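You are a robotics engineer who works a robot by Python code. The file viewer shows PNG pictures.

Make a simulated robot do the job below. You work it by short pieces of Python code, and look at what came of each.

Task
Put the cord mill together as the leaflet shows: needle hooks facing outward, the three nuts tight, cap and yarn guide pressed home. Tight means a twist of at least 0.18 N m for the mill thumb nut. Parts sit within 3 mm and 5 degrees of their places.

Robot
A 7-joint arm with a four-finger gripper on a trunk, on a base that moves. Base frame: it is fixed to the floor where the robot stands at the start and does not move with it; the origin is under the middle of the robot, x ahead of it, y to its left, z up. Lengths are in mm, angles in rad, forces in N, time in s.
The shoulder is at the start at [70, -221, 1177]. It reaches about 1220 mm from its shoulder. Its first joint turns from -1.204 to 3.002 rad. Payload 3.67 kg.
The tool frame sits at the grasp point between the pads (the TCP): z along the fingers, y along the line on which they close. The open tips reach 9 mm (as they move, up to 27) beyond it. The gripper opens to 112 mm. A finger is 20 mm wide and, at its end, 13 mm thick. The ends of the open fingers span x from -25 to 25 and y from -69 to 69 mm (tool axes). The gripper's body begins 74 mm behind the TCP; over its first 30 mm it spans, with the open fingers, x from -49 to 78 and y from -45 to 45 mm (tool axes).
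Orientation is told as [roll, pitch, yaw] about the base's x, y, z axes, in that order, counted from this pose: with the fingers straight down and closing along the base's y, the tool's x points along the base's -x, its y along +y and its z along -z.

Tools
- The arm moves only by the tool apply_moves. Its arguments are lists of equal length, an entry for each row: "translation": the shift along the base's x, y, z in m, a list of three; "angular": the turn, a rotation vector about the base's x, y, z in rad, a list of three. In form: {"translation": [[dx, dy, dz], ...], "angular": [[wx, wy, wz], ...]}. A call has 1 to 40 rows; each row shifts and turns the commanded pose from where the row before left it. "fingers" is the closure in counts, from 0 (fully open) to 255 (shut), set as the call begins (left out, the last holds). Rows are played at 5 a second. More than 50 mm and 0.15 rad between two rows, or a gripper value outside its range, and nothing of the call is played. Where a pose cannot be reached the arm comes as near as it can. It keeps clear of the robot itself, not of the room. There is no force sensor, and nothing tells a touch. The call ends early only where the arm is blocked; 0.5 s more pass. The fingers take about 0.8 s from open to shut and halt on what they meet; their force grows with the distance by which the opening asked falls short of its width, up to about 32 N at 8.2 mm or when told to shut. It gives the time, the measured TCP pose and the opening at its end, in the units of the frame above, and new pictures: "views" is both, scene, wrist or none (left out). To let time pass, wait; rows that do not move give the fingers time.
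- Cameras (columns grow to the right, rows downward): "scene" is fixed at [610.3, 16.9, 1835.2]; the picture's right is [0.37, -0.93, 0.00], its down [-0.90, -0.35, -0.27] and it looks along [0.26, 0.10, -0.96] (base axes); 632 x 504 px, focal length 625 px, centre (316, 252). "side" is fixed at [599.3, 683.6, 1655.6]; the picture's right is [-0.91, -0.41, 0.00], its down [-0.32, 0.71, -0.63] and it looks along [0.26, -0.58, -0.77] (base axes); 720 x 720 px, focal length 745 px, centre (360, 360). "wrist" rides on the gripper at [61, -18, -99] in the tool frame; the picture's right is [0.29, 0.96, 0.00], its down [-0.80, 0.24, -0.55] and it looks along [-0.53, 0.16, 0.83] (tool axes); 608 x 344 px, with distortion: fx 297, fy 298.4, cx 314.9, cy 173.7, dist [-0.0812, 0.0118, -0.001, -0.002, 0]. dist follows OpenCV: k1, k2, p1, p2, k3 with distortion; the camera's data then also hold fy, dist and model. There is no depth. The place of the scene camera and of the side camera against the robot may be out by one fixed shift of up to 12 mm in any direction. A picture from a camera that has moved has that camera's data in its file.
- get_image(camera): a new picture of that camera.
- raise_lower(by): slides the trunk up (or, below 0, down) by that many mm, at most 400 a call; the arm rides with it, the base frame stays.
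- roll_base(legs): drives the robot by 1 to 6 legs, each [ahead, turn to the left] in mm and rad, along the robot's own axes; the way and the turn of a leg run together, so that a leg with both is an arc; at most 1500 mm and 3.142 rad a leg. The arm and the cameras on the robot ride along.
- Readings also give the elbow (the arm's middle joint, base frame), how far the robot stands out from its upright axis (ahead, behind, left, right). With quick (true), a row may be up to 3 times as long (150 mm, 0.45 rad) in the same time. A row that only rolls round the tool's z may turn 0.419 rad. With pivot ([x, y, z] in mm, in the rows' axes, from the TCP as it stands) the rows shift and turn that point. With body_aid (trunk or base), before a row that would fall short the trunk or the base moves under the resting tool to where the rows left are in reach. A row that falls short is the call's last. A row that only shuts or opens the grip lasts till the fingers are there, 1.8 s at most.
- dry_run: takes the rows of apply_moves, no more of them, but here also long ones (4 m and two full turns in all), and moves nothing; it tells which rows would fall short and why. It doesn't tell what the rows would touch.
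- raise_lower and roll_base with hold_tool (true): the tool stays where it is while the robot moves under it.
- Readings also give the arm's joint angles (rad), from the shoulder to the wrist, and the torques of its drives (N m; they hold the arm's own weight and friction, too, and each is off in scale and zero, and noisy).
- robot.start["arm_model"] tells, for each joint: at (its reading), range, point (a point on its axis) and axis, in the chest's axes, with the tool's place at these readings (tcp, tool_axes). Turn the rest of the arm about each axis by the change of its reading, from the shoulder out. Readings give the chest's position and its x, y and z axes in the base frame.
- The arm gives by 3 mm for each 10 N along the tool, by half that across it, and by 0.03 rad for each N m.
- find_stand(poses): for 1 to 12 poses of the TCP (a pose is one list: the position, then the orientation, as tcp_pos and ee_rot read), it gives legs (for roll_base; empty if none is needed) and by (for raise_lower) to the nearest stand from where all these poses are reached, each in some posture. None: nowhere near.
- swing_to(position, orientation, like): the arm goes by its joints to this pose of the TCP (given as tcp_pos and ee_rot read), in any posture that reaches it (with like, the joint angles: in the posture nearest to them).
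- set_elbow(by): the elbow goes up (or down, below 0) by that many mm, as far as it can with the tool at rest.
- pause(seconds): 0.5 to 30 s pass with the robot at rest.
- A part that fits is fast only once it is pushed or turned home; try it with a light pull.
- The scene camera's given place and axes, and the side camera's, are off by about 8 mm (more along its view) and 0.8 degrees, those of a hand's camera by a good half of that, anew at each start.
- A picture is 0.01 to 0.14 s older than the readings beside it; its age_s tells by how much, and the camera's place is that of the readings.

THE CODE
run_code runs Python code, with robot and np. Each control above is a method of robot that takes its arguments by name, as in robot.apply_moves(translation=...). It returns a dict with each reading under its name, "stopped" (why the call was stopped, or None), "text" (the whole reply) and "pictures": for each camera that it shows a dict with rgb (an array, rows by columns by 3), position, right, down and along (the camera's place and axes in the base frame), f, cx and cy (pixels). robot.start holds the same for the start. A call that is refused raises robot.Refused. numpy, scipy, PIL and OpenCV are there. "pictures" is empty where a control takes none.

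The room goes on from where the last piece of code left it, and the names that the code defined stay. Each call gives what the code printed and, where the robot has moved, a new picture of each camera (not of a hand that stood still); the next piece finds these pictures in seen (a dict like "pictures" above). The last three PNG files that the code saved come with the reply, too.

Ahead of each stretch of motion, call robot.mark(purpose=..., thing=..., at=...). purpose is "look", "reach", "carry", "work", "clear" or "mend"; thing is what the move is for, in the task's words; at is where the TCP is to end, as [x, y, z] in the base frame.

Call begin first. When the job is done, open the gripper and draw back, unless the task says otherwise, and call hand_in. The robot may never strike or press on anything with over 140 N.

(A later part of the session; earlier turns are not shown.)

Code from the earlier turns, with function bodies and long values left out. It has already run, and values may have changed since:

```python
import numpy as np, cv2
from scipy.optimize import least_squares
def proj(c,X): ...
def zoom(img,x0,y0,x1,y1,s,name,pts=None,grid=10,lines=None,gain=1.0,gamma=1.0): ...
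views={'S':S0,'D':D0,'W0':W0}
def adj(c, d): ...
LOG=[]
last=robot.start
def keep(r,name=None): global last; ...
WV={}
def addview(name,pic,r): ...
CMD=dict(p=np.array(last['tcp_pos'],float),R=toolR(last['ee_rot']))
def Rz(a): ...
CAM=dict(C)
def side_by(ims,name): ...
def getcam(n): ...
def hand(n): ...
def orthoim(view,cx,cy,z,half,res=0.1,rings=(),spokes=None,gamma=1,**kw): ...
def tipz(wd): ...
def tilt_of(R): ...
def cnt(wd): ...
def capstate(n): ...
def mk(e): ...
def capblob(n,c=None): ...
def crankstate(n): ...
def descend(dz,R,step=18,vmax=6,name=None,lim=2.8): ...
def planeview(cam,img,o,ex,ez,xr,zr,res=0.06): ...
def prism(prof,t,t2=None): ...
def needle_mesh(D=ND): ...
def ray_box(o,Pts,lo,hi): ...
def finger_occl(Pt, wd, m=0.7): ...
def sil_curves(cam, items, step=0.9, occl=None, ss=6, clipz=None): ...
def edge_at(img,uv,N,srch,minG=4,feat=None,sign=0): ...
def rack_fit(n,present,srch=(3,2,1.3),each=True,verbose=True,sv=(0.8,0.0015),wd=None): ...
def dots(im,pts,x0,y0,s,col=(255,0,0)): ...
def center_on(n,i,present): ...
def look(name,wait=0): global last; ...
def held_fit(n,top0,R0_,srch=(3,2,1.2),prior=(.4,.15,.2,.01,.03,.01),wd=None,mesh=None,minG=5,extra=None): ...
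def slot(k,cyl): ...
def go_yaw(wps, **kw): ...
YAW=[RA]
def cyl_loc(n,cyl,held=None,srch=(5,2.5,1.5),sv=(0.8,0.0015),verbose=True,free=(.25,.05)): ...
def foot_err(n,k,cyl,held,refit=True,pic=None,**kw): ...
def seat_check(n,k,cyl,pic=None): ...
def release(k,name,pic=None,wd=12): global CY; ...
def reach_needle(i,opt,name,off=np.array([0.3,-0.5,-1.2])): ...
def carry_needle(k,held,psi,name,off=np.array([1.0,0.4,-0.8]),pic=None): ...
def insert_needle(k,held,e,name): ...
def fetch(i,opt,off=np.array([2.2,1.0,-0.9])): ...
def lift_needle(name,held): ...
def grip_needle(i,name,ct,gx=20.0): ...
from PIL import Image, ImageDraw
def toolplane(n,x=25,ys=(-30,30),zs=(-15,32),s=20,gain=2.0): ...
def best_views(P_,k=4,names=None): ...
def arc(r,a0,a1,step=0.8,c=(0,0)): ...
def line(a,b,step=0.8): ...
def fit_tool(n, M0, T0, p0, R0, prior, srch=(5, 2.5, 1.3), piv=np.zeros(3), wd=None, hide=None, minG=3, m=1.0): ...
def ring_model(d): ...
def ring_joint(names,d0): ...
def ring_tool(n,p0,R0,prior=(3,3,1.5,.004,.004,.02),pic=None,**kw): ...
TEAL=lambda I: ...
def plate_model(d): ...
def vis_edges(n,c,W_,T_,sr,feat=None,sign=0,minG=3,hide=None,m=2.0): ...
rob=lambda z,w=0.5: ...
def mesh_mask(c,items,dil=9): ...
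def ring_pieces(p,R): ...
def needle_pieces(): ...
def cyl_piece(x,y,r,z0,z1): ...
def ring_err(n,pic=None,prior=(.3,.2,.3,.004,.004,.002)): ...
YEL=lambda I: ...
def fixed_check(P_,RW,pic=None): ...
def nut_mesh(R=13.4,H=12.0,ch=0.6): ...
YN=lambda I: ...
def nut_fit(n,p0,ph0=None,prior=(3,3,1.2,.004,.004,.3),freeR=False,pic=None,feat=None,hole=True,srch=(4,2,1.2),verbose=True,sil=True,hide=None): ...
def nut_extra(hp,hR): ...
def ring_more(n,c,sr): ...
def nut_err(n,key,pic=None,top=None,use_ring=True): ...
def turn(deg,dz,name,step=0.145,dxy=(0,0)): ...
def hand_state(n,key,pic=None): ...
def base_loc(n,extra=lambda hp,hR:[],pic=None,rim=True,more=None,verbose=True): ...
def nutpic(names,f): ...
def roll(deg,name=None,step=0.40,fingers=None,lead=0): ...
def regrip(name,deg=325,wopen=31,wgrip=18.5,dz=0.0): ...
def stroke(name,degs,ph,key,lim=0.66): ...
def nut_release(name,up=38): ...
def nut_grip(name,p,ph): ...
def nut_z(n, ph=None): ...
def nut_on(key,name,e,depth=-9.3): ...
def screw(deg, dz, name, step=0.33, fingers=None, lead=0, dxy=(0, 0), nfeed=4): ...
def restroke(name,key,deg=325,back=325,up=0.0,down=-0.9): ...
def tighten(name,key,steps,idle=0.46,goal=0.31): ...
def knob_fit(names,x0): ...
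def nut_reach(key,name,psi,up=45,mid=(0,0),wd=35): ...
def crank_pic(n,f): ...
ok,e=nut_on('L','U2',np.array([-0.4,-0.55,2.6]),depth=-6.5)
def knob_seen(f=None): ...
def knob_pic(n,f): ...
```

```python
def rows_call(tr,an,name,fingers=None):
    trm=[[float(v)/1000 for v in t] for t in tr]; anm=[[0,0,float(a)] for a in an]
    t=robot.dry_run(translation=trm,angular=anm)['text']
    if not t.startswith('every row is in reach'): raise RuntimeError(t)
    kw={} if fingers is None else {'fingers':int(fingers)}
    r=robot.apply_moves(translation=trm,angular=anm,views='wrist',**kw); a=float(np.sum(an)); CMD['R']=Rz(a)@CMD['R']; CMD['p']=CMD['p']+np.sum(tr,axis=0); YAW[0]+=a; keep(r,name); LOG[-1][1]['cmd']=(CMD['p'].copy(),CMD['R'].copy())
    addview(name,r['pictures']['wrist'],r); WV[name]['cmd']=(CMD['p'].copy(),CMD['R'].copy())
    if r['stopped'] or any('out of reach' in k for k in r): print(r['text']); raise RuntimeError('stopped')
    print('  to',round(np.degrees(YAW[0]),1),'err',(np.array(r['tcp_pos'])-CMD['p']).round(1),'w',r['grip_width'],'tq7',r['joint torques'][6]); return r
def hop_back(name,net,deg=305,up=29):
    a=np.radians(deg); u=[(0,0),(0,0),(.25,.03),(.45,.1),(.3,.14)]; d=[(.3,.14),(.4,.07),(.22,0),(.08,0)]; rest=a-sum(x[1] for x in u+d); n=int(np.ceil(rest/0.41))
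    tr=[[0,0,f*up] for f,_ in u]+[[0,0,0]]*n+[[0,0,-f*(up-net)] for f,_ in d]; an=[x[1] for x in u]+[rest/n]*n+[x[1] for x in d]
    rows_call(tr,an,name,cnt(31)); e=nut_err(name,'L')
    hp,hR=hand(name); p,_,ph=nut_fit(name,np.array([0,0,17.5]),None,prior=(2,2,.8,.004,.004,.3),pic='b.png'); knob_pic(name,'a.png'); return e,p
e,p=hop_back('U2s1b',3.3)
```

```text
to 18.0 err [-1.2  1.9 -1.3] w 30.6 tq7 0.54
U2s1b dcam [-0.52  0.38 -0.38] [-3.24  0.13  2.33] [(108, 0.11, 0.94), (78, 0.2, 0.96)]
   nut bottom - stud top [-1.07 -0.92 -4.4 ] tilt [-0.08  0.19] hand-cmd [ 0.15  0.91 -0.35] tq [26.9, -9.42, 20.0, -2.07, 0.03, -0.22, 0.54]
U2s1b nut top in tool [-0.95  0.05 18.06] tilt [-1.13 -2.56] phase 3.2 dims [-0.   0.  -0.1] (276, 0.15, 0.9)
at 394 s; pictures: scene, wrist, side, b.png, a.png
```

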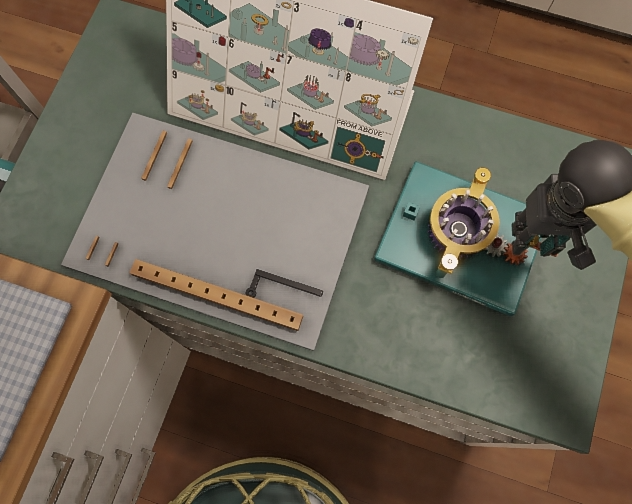

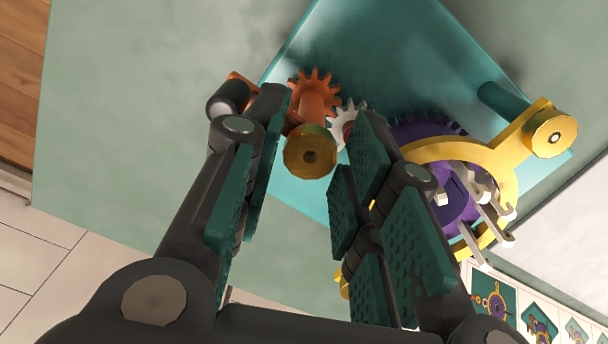

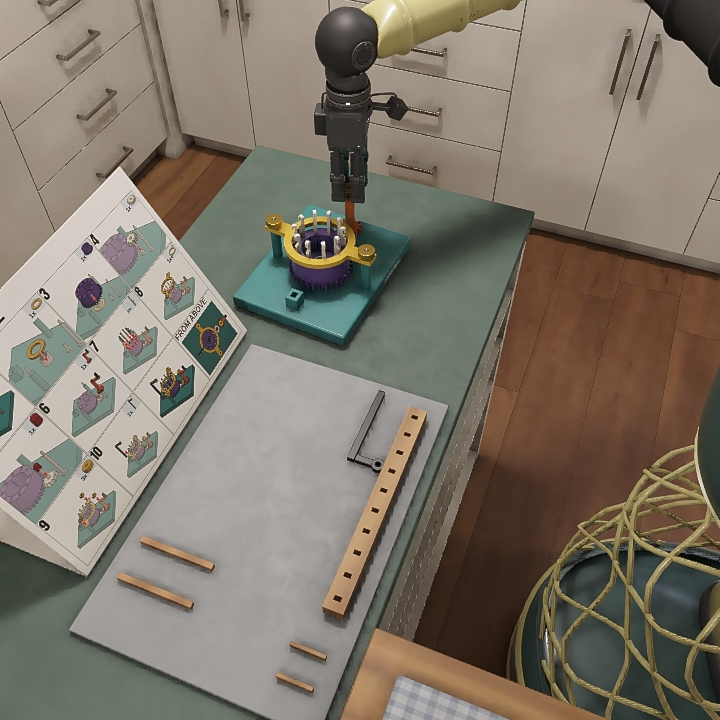

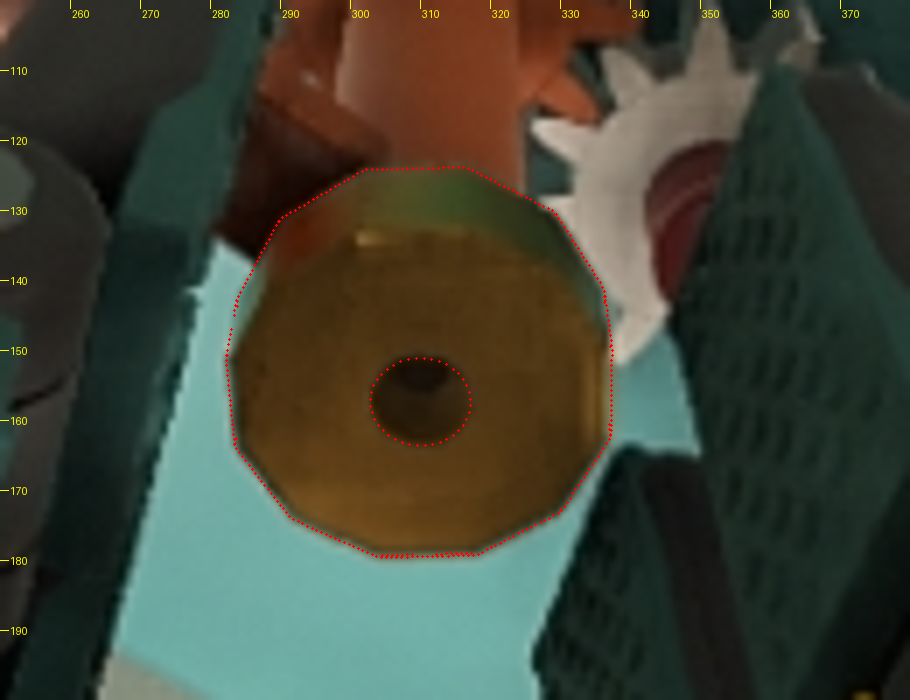

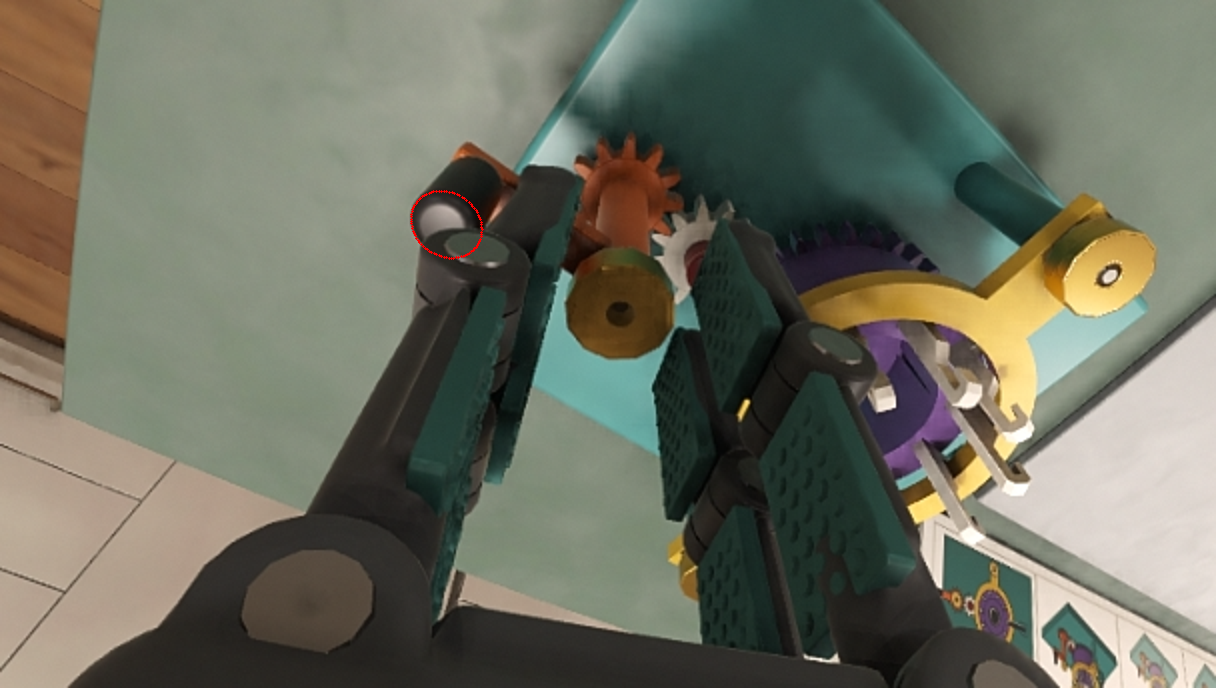

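```python
def crank_stroke(name,p,deg,down=-0.8):
    d=CMD['R']@np.array([p[0]-0.1,p[1],0]); d=d[:2]*0.7*(np.linalg.norm(d)>0.5)
    screw(-deg,down,name,fingers=255,lead=2,dxy=d,nfeed=2,step=0.3); e=hand_state(name,'L'); print(nut_z(name)); return e
def knob_off(n):
    # distance in px between the knob's dark disc and where it should be
    c=CAM[n]; uv=proj(c,np.array([1002.8,-219.2,925]))[0]; g=views[n]['rgb'].astype(float); ring=proj(c,np.array([1002.8,-219.2,924])+arc(5.8,0,6.28,1.5)).astype(int); v=g[ring[:,1],ring[:,0]]
    f=float(((v.max(1)-v.min(1))<14).mean()); print('   knob grey share',round(f,2)); return f
e=crank_stroke('U2s1t',p,307); assert knob_off('U2s1t')>0.7 and last['joint torques'][6]<0.68
e,p=hop_back('U2s2b',0.0,deg=311); assert np.linalg.norm(p[:2])<2.2
e=crank_stroke('U2s2t',p,311); knob_off('U2s2t'); knob_pic('U2s2t','a.png'); nutpic(['U2t1','U2s1t','U2s2t'],'b.png')
```

```text
screw to -289.0 err [-0.2  1.6 -0.4] [ 2.5  1.2 -4.2] w 22.6 tq7 0.39 q7 2.88
U2s1t dcam [ 0.82  0.74 -0.08] [ 0.42 -1.84  1.39] [(84, 0.19, 0.96), (17, 0.08, 1.0)]
   nut bottom - stud top [-0.01 -0.77 -4.61] tilt [ 0.13 -0.09] hand-cmd [0.62 0.66 0.24] tq [26.77, -11.05, 18.92, -1.78, 0.4, -0.74, 0.39]
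   yaw -289.0 lag mrad -2.3 left [0.0, -5.76] w 22.6
(array([ 0.02,  0.09, 18.3 ]), np.float64(-0.027652506096729937))
   knob grey share 0.71
  to 22.0 err [ 0.1  1.3 -1.4] w 30.2 tq7 0.55
U2s2b dcam [-0.5  -0.22 -0.62] [-4.17  0.5   1.68] [(112, 0.1, 0.95), (65, 0.2, 0.92)]
   nut bottom - stud top [-0.4  -0.32 -5.82] tilt [0.38 0.01] hand-cmd [ 0.36  1.17 -0.98] tq [27.07, -11.65, 20.71, -2.62, 0.19, -0.15, 0.55]
U2s2b nut top in tool [-0.02 -0.33 17.49] tilt [-0.21 -3.58] phase 17.6 dims [-0.    0.   -0.11] (308, 0.17, 0.92)
  screw to -289.0 err [-0.1  1.2 -1.3] [ 2.2  0.3 -1.2] w 22.5 tq7 0.33 q7 2.876
U2s2t dcam [-0.16 -0.7  -0.02] [-1.04 -0.5   1.06] [(83, 0.11, 0.98), (17, 0.14, 0.94)]
   nut bottom - stud top [-0.18 -0.88 -6.26] tilt [ 0.08 -0.35] hand-cmd [ 0.43  0.42 -0.61] tq [26.5, -13.63, 18.72, -2.4, 0.26, -0.46, 0.33]
   yaw -289.0 lag mrad -0.7 left [0.0, -5.76] w 22.5
(array([ 0.02,  0.08, 17.64]), np.float64(0.23120748652888767))
   knob grey share 0.71
at 409 s; pictures: scene, wrist, side, a.png, b.png
```

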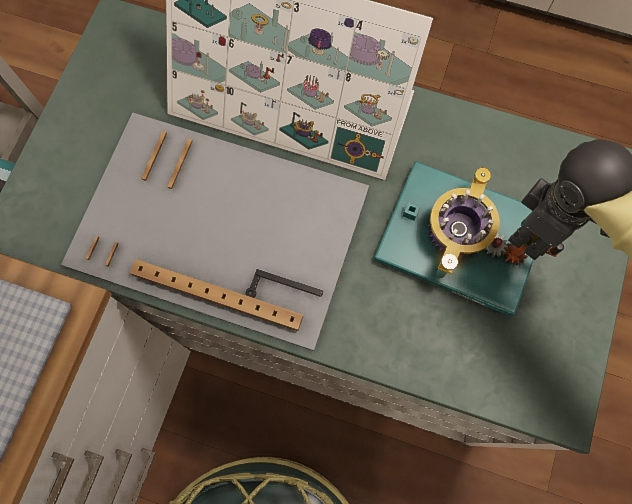

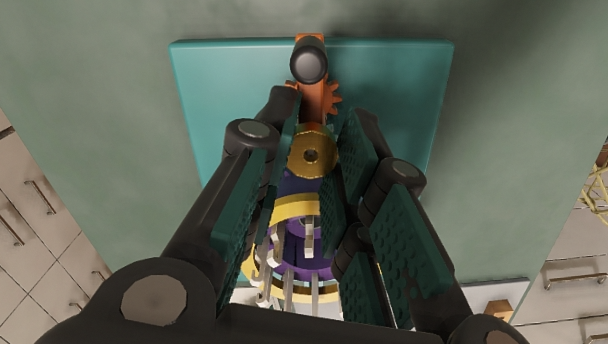

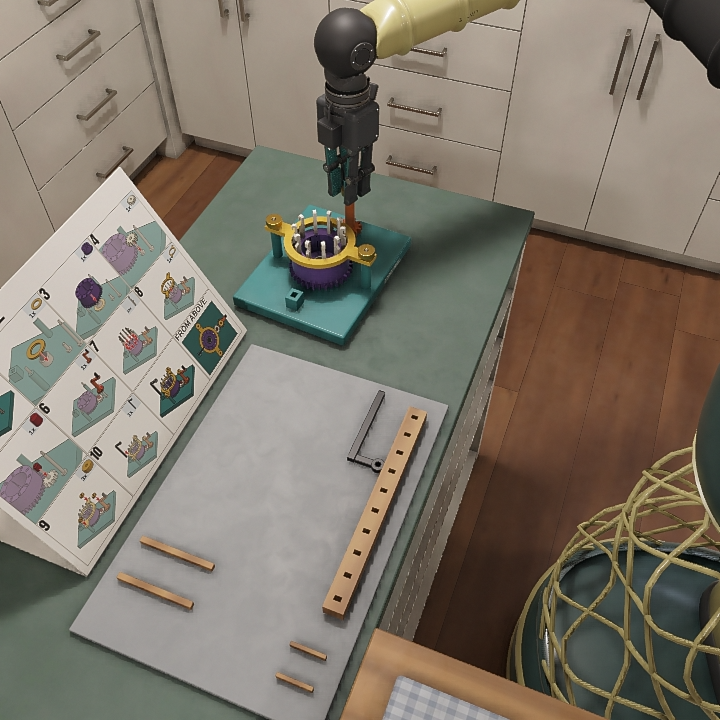

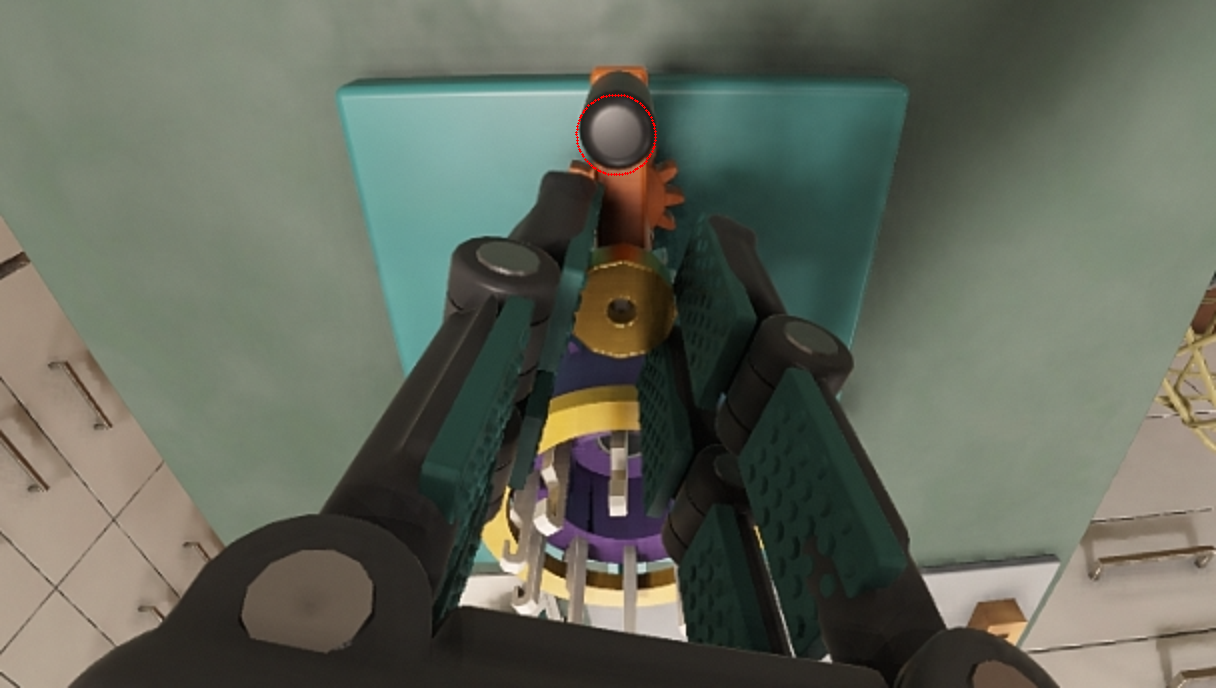

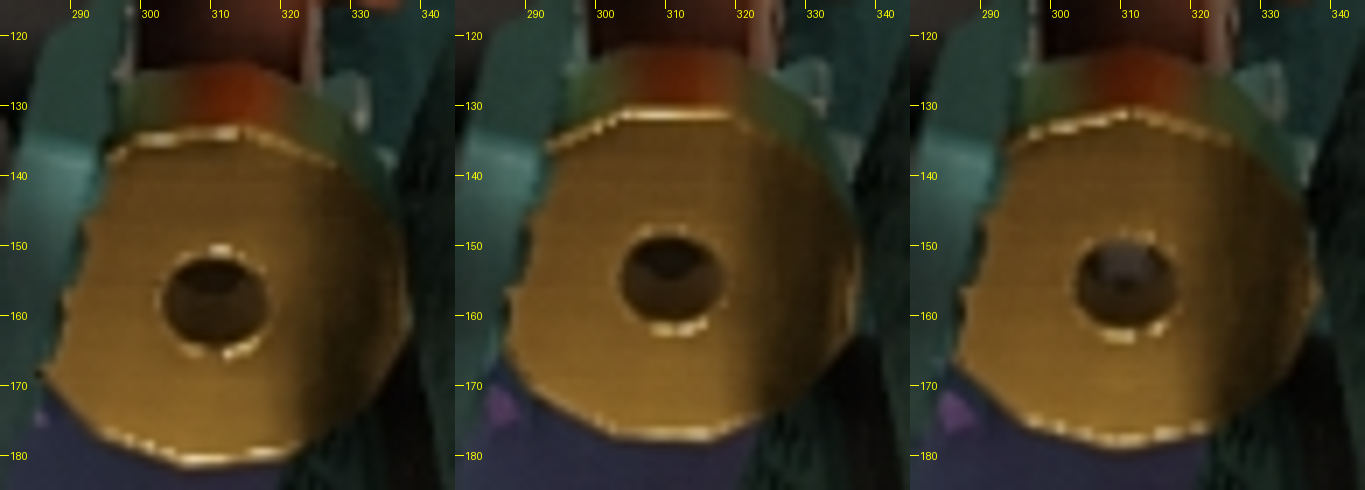

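```python
e,p=hop_back('U2s3b',0.0,deg=311); assert np.linalg.norm(p[:2])<2.2
e=crank_stroke('U2s3t',p,204,down=-0.6)
if last['joint torques'][6]<0.8: tighten('U2f','L',[82,25],idle=0.44,goal=0.36)
knob_pic(list(views)[-1],'a.png')
```

```text
to 22.0 err [ 1.1 -0.6  0.2] w 30.9 tq7 0.48
U2s3b dcam [-0.46 -0.14 -0.8 ] [-3.66  0.23  2.06] [(111, 0.1, 0.96), (65, 0.19, 1.0)]
   nut bottom - stud top [ 0.47 -1.36 -5.55] tilt [ 0.31 -0.01] hand-cmd [1.19 0.11 0.09] tq [27.32, -10.93, 19.43, -2.75, 0.26, -0.21, 0.48]
U2s3b nut top in tool [ 0.4   0.91 18.44] tilt [-0.75 -2.72] phase 3.2 dims [-0.    0.   -0.11] (264, 0.17, 0.9)
  screw to -182.0 err [-0.8  1.  -0.2] [-3.   1.1 -7.7] w 23.2 tq7 0.47 q7 1.014
U2s3t dcam [-0.44  0.81  1.04] [ 0.06 -2.5  -0.27] [(69, 0.22, 0.72), (144, 0.1, 0.86)]
   nut bottom - stud top [-0.08  0.13 -6.81] tilt [0.17 0.36] hand-cmd [ 1.01  1.27 -0.57] tq [25.93, -16.37, 18.74, -1.68, 0.92, -0.81, 0.47]
   yaw -182.0 lag mrad -5.3 left [1.92, -4.014] w 23.2
(array([ 0.01,  0.03, 18.04]), np.float64(-0.04711350829219936))
  roll to -264.0 err [ 0.3  1.3 -1.3] [-4.5  4.5 16.5] w 23.9 tq7 1.06 q7 2.424
U2f0 dcam [-0.7  -0.41 -0.36] [-1.45 -1.4   2.57] [(85, 0.2, 0.96), (28, 0.1, 0.96)]
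   nut bottom - stud top [-0.1  -0.29 -7.41] tilt [0.14 0.17] hand-cmd [ 0.98  0.76 -1.17] tq [28.16, -16.94, 21.0, -2.12, 0.67, -0.81, 1.06]
   yaw -264.0 lag mrad 17.4 left [0.524, -5.411] w 23.9
    (array([ 0.02,  0.1 , 17.39]), np.float64(0.3294178655970698))
at 420 s; pictures: scene, wrist, side, b.png, a.png
```

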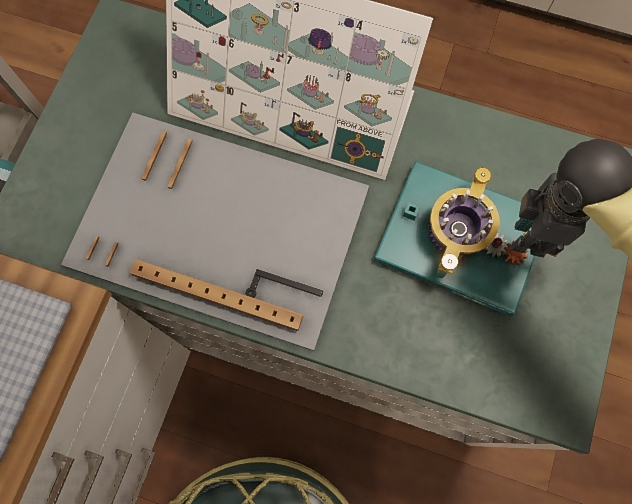

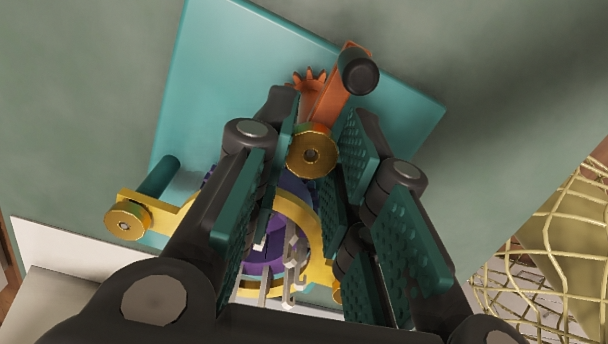

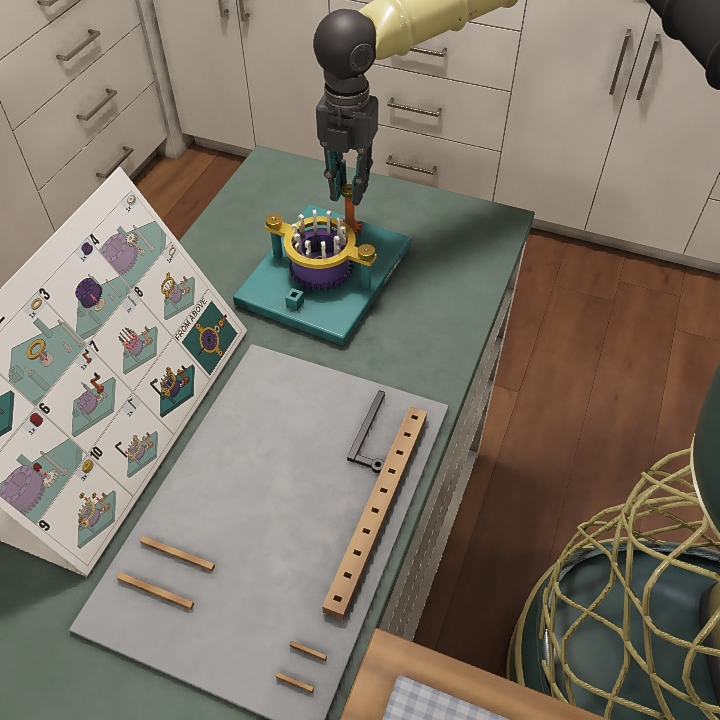

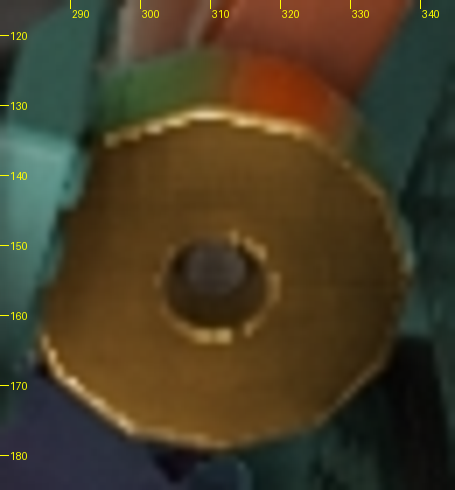

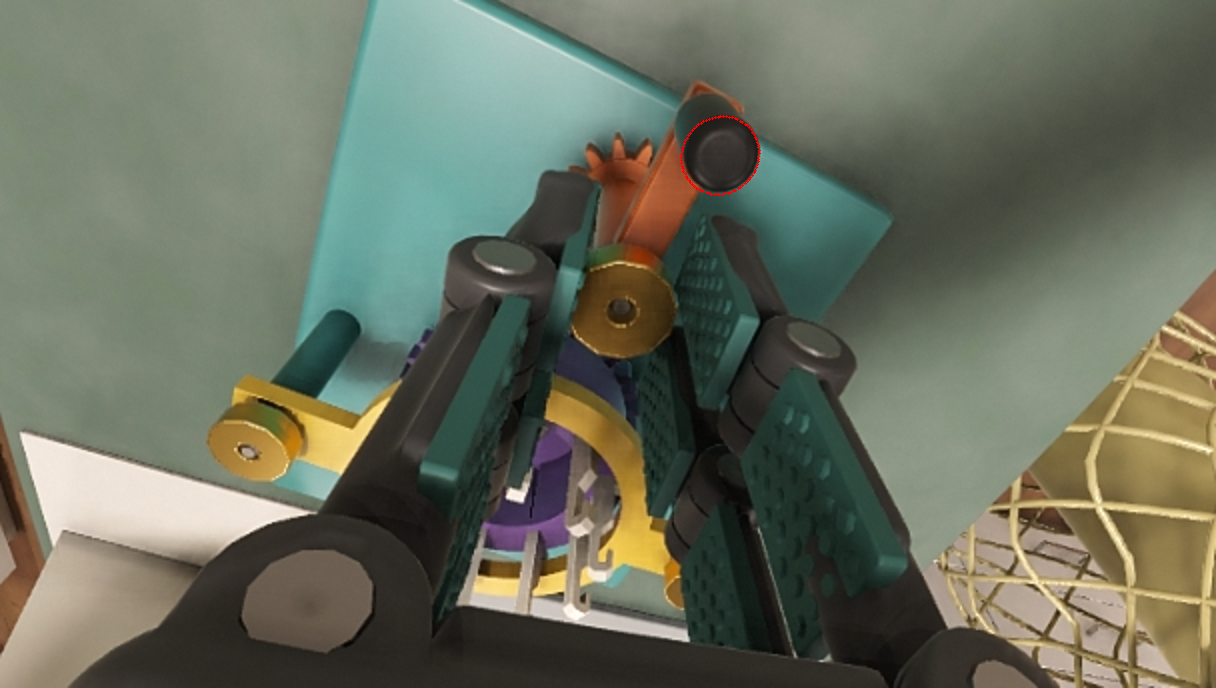

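```python
am=robot.start['arm_model']; print(am)
print({k:last[k] for k in last if k not in('text','pictures')})
gp=np.array([[824,101,816],[822,222,816],[783.8,214.8,816]])
print(best_views(gp,12)); print(best_views(gp[:1]+[[8,-4,0],[-8,-4,0],[0,20,0]],8)); print(best_views(gp[1:],8))
```

```text
{'at': [2.08008, 0.05236, 1.49592, 1.87256, 2.04902, 1.38701, -1.38492], 'range': [[-1.15192, 2.96706], [-0.40143, 2.56563], [-2.56563, 2.56563], [0.03491, 2.51327], [-2.86234, 2.86234], [-2.00713, 2.00713], [-3.00197, 3.00197]], 'point': [[69.8, -136.0, 0.1], [69.8, -221.4, 0.1], [205.8, -229.5, 76.1], [526.1, -212.2, 251.9], [529.7, -54.7, 240.4], [470.7, 260.7, 180.8], [470.7, 260.7, 125.8]], 'axis': [[0.0, -1.0, 0.0001], [0.4877, -0.0001, -0.873], [0.8718, -0.0523, 0.4871], [-0.4829, 0.0747, 0.8725], [-0.1808, 0.9664, -0.1828], [-0.9829, -0.184, -0.0008], [0.0008, 0.0001, -1.0]], 'slides': [False, False, False, False, False, False, False], 'tcp': [470.9, 260.7, -40.7], 'tool_axes': [[-1.0, 0.0008, -0.0008], [0.0008, 1.0, 0.0001], [0.0008, 0.0001, -1.0]]}
{'stopped': None, 'time_s': 420.2, 'tcp_pos': [1003.6, -176.2, 929.8], 'ee_rot': [0.005, 0.004, 1.692], 'grip_width': 23.9, 'joint angles': [1.983, 1.319, 1.093, 1.962, 1.634, 1.466, 2.424], 'joint torques': [28.16, -16.94, 21.0, -2.12, 0.67, -0.81, 1.06], 'elbow': [702.9, -551.3, 1202.2], "joints allow a turn about the tool's z of": [0.524, -5.411], 'trunk travel left (down, up)': [-602.0, 238.0], 'robot x, y, heading': [242.3, 42.1, 0.359], 'stands out': [692.0, 280.0, 300.0, 806.0], 'chest position': [243.1, 42.4, 1153.5], 'chest axes': [[0.9361, 0.3517, -0.0003], [-0.3517, 0.9361, 0.0012], [0.0007, -0.001, 1.0]]}
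[(135, 'W21'), (139, 'W22'), (187, 'N5l'), (277, 'U0f0'), (289, 'N8j'), (308, 'N8i'), (312, 'N8k'), (317, 'N8h'), (391, 'W1'), (553, 'W0')]
[(149, 'R2'), (154, 'N1a'), (154, 'N1c0'), (154, 'N1g'), (167, 'N4c0'), (167, 'N4g'), (169, 'N4a'), (171, 'R3')]
[(141, 'W21'), (141, 'W28'), (141, 'W29'), (144, 'W22'), (161, 'N5c0'), (162, 'N5c1'), (162, 'N5g'), (163, 'N5a')]
at 420 s; pictures: none, as the robot has not moved
```

```python
def guide_im(n,cx,cy,z,half,res=0.08,gamma=0.6):
    im=orthoim(n,cx,cy,z,half,res=res,gamma=gamma); d=ImageDraw.Draw(im)
    for k in range(-int(half),int(half)+1,5):
        t=(half-k)/res; d.line([(t,0),(t,10)],fill=(255,0,0)); d.text((t+2,10),'%g'%(cy+k),fill=(255,0,0)); d.line([(0,t),(10,t)],fill=(255,0,0)); d.text((12,t),'%g'%(cx+k),fill=(255,0,0))
    d.text((half/res,30),n,fill=(255,255,0)); return im
side_by([guide_im(n,803,215,816.5,35,res=0.11) for n in('W21','W28','N5g')],'a.png')
side_by([guide_im(n,824,110,816.5,20,res=0.08) for n in('W21','R2','N1g','N4g')],'b.png')
side_by([guide_im(n,812,165,816.5,75,res=0.2) for n in('W21','N5l')],'c.png')
```

```text
at 420 s; pictures: a.png, b.png, c.png
```

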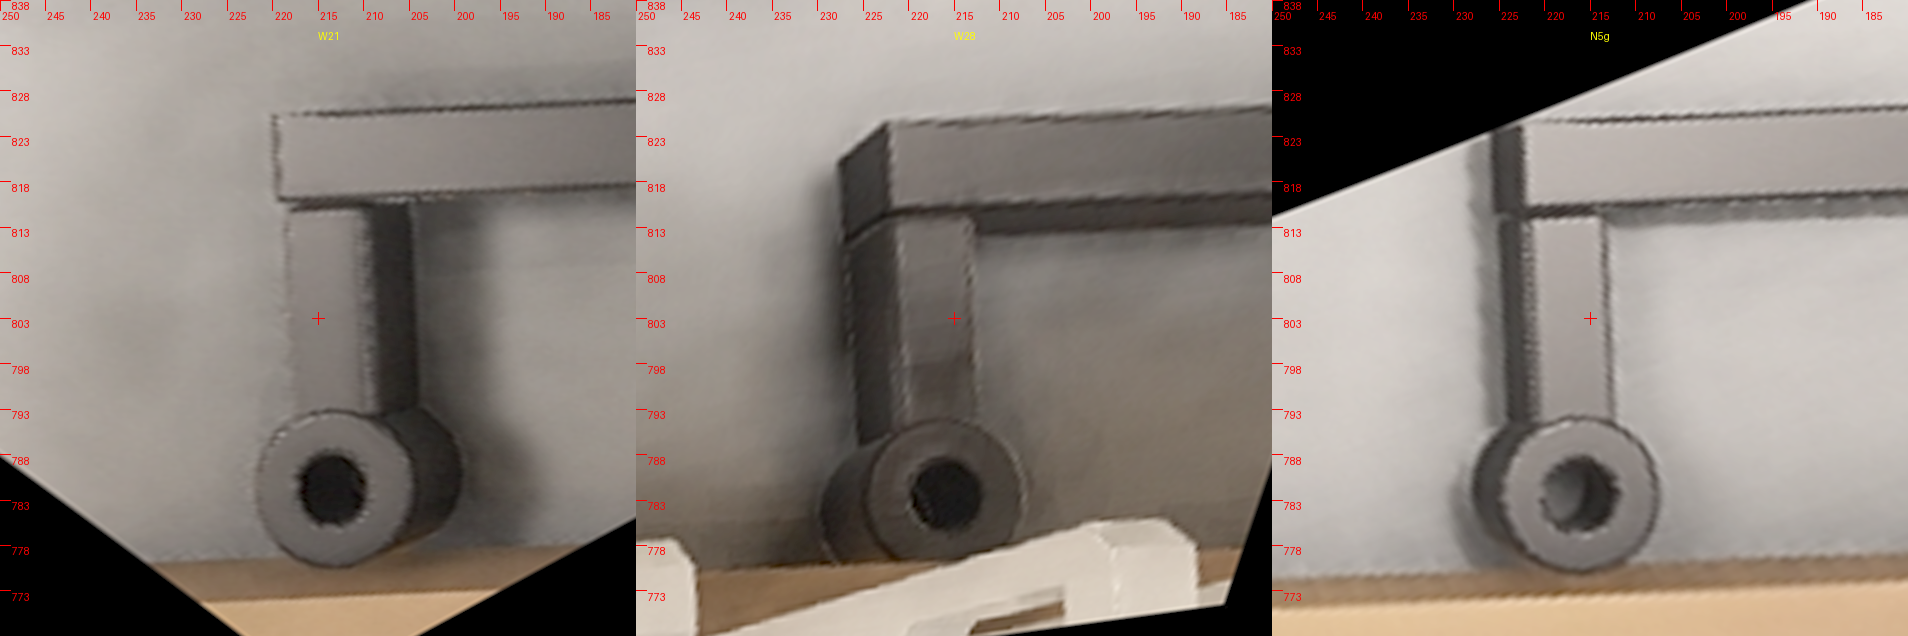

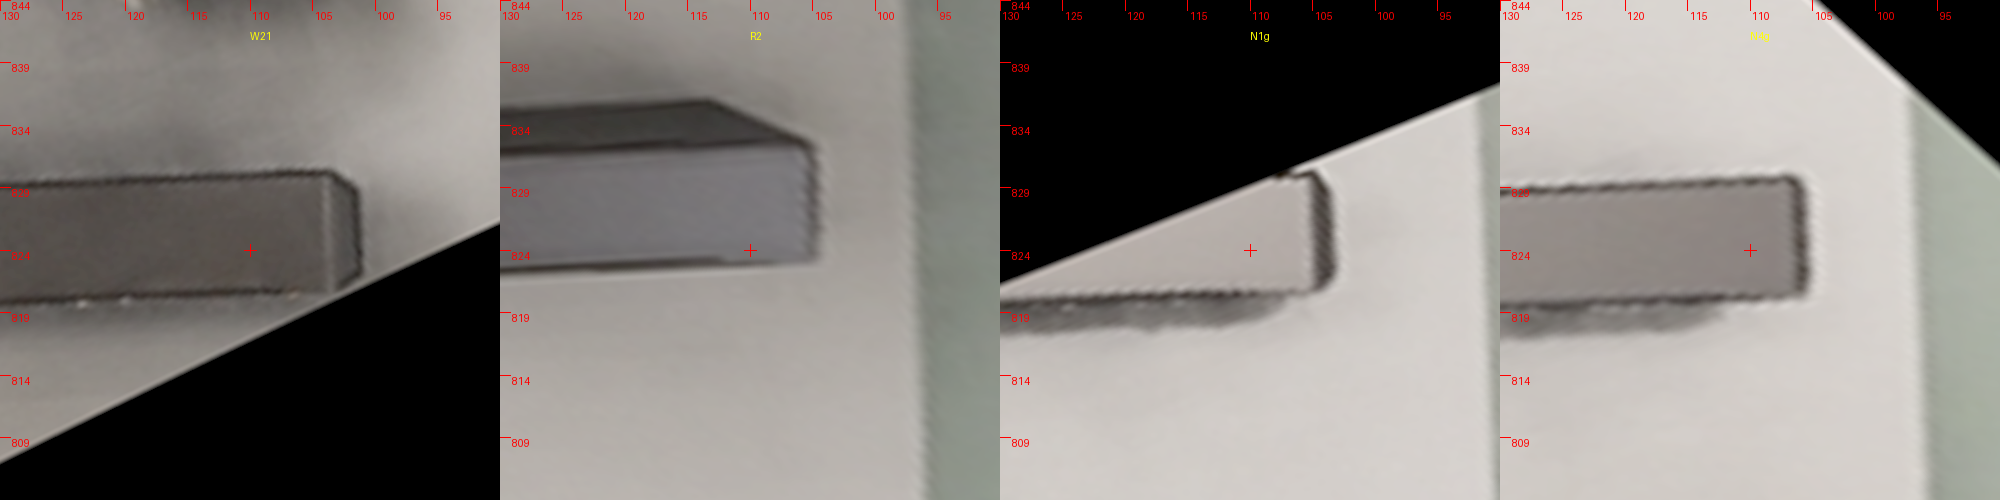

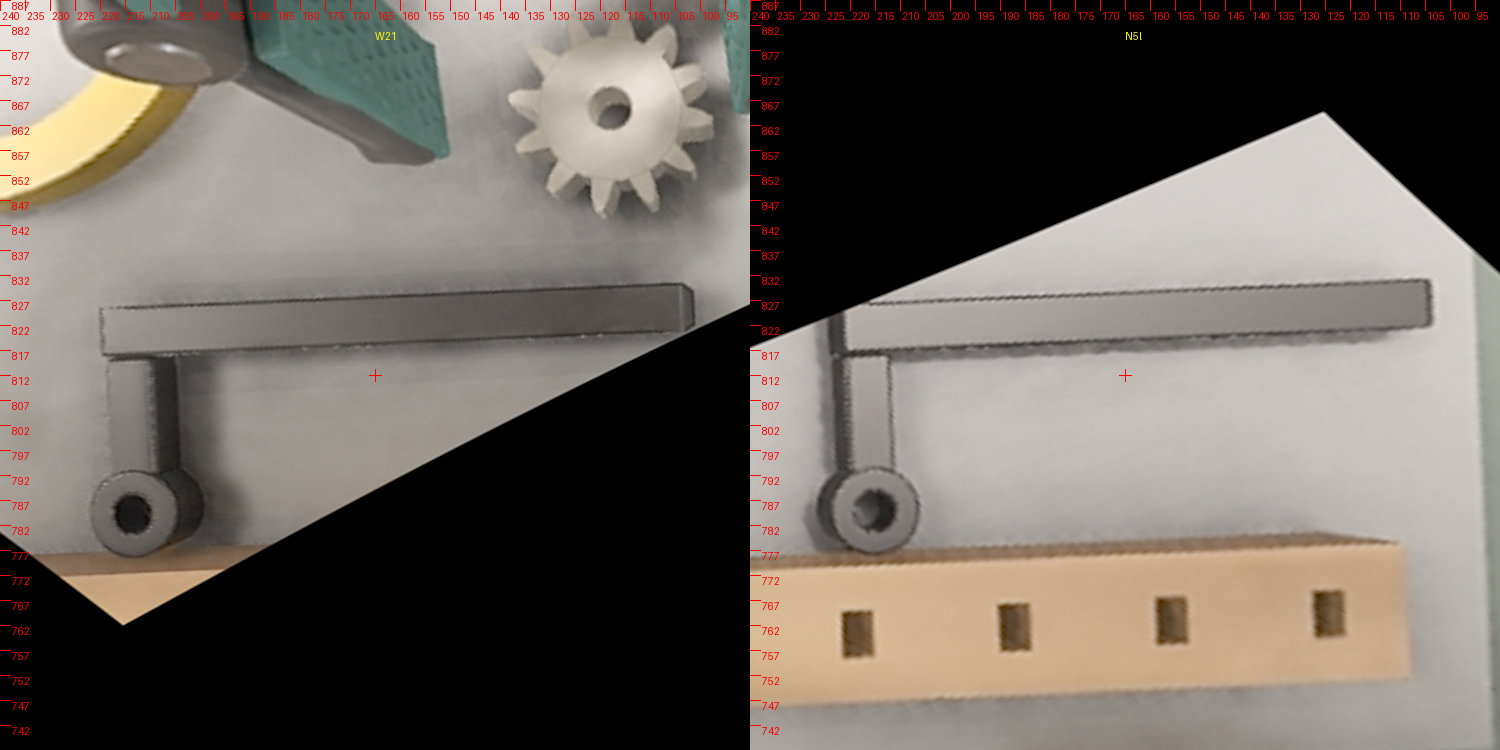

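```python
def boxp(lo,hi):
    P_=np.array([(x,y,z) for x in(lo[0],hi[0]) for y in(lo[1],hi[1]) for z in(lo[2],hi[2])],float); E_=[(i,j) for i in range(8) for j in range(i) if bin(i^j).count('1')==1]; return P_,E_
def guide_mesh(d):
    # frame: z along the post from the foot, x = the face that lies up (ends facing +x), -y = the arm
    L_,s,ch,ea,eu,er,et=d; h=s/2; sq=lambda h,z:[(h,h,z),(-h,h,z),(-h,-h,z),(h,-h,z)]
    P_=np.array(sq(h-ch*0.6,0)+sq(h,ch)+sq(h,L_),float); E_=[(4*j+i,4*j+(i+1)%4) for j in range(3) for i in range(4)]+[(i,i+4) for i in range(8)]
    a=np.arange(24)*np.pi/12; Pe=np.array([(x,-ea+er*np.cos(t),L_-eu+er*np.sin(t)) for x in(et,-et) for t in a]); Ee=[(j*24+i,j*24+(i+1)%24) for j in range(2) for i in range(24)]+[(i,i+24) for i in range(24)]
    return [(P_,E_),boxp((-4,-ea+er-1,L_-8.7),(4,-h,L_-0.3)),(Pe,Ee)]
def guide_R(yaw,roll=0): return Rz(yaw)@np.array([[0,0,1.],[1,0,0],[0,1,0]]).T.T@np.eye(3) if False else Rz(yaw)@np.array([[0,1.,0],[0,0,1],[1,0,0]])@Rz(roll)
print(guide_R(0))
names=['W21','W22','N5l','N5g','N4g','N1g','R2','W28','N4a','R0']
x=np.r_[825.3,103,810.7,np.radians(2.2),118,9.6,1.8,37,4.5,8.7,4.5,np.zeros(6*len(names))]; C0={n:getcam(n) for n in names}
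from scipy.sparse import lil_matrix
for sr in(4,2.5,1.5):
    msh=guide_mesh(x[4:11]); R0=guide_R(x[3]); D_=[]; allP=np.concatenate([m[0] for m in msh]); allE=np.concatenate([np.array(m[1])+o for m,o in zip(msh,np.cumsum([0]+[len(m[0]) for m in msh[:-1]]))])
    for j,n in enumerate(names):
        c=adj(C0[n],x[11+6*j:17+6*j]); hp,hR=hand(n)
        (M,N),=sil_curves(c,[(msh,x[:3],R0)],step=1.2,occl=lambda W_:finger_occl((W_-hp)@hR,WV[n]['w'],2.5))
        if n in('W28','N1g'): k=M[:,1]>-20; M,N=M[k],N[k]
        e,ok=edge_at(views[n]['rgb'],proj(c,x[:3]+M@R0.T),N,sr,minG=5); M,N,e=M[ok],N[ok],e[ok]
        A=allP[allE[:,0]];Bv=allP[allE[:,1]]-A; t=np.clip(np.einsum('mek,ek->me',M[:,None]-A[None],Bv)/(Bv**2).sum(1),0,1); dd=np.linalg.norm(A[None]+t[...,None]*Bv[None]-M[:,None],axis=2); k=dd.argmin(1)
        D_.append((allE[k],t[np.arange(len(k)),k][:,None],N,e))
    def res(y):
        P_=y[:3]+np.concatenate([m[0] for m in guide_mesh(y[4:11])])@guide_R(y[3]).T; r=[[(y[6]-1.8)/.5]]
        for j,(E_,t,N,e) in enumerate(D_):
            v=y[11+6*j:17+6*j]; r+=[rob(((proj(adj(C0[names[j]],v),P_[E_[:,0]]*(1-t)+P_[E_[:,1]]*t)-e)*N).sum(1)/0.3,0.35),v[:3]/0.7,v[3:]/0.0015]
        return np.concatenate(r)
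    x=least_squares(res,x,x_scale=np.r_[1,1,1,.01,np.ones(7),np.tile([1,1,1,.005,.005,.005],len(names))],max_nfev=12).x
print(x[:3],np.degrees(x[3]),x[4:11]); GP,GA,GD_=x[:3].copy(),x[3],x[4:11].copy(); GM=guide_mesh(GD_); GR=guide_R(GA)
P_=GP+np.concatenate([m[0] for m in GM])@GR.T; ims=[]
for j,(E_,t,N,e) in enumerate(D_):
    c=adj(C0[names[j]],x[11+6*j:17+6*j]); uv=proj(c,P_[E_[:,0]]*(1-t)+P_[E_[:,1]]*t); z=((uv-e)*N).sum(1); print(names[j],x[11+6*j:14+6*j],len(z),np.median(np.abs(z)).round(2))
    if names[j] in('W21','N4g'): lo=np.maximum(uv.min(0).astype(int)-12,0); hi=np.minimum(uv.max(0).astype(int)+12,[608,344]); dots(zoom(views[names[j]]['rgb'],*lo,*hi,5,None,grid=1000),uv,*lo,5).save('a.png' if names[j]=='W21' else 'b.png')
```

```text
[[0. 1. 0.]
 [0. 0. 1.]
 [1. 0. 0.]]
[825.62 101.82 811.39] 2.1151830003089276 [119.47   9.37   1.68  37.42   4.72   8.65   4.25]
W21 [ 0.23  0.41 -0.04] 275 0.18
W22 [-0.69  0.41  1.24] 282 0.18
N5l [-0.89  0.64  0.21] 188 0.47
N5g [ 0.47 -0.38  0.01] 179 0.29
N4g [-0.08 -0.15  0.17] 165 0.46
N1g [ 0.6   0.08 -0.26] 21 0.13
R2 [-0.98  0.03 -0.79] 48 0.12
W28 [0.28 0.61 0.19] 72 0.35
N4a [-0.02  0.05  0.8 ] 234 0.4
R0 [-0.29  0.22 -0.27] 35 0.1
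at 420 s; pictures: a.png, b.png
```

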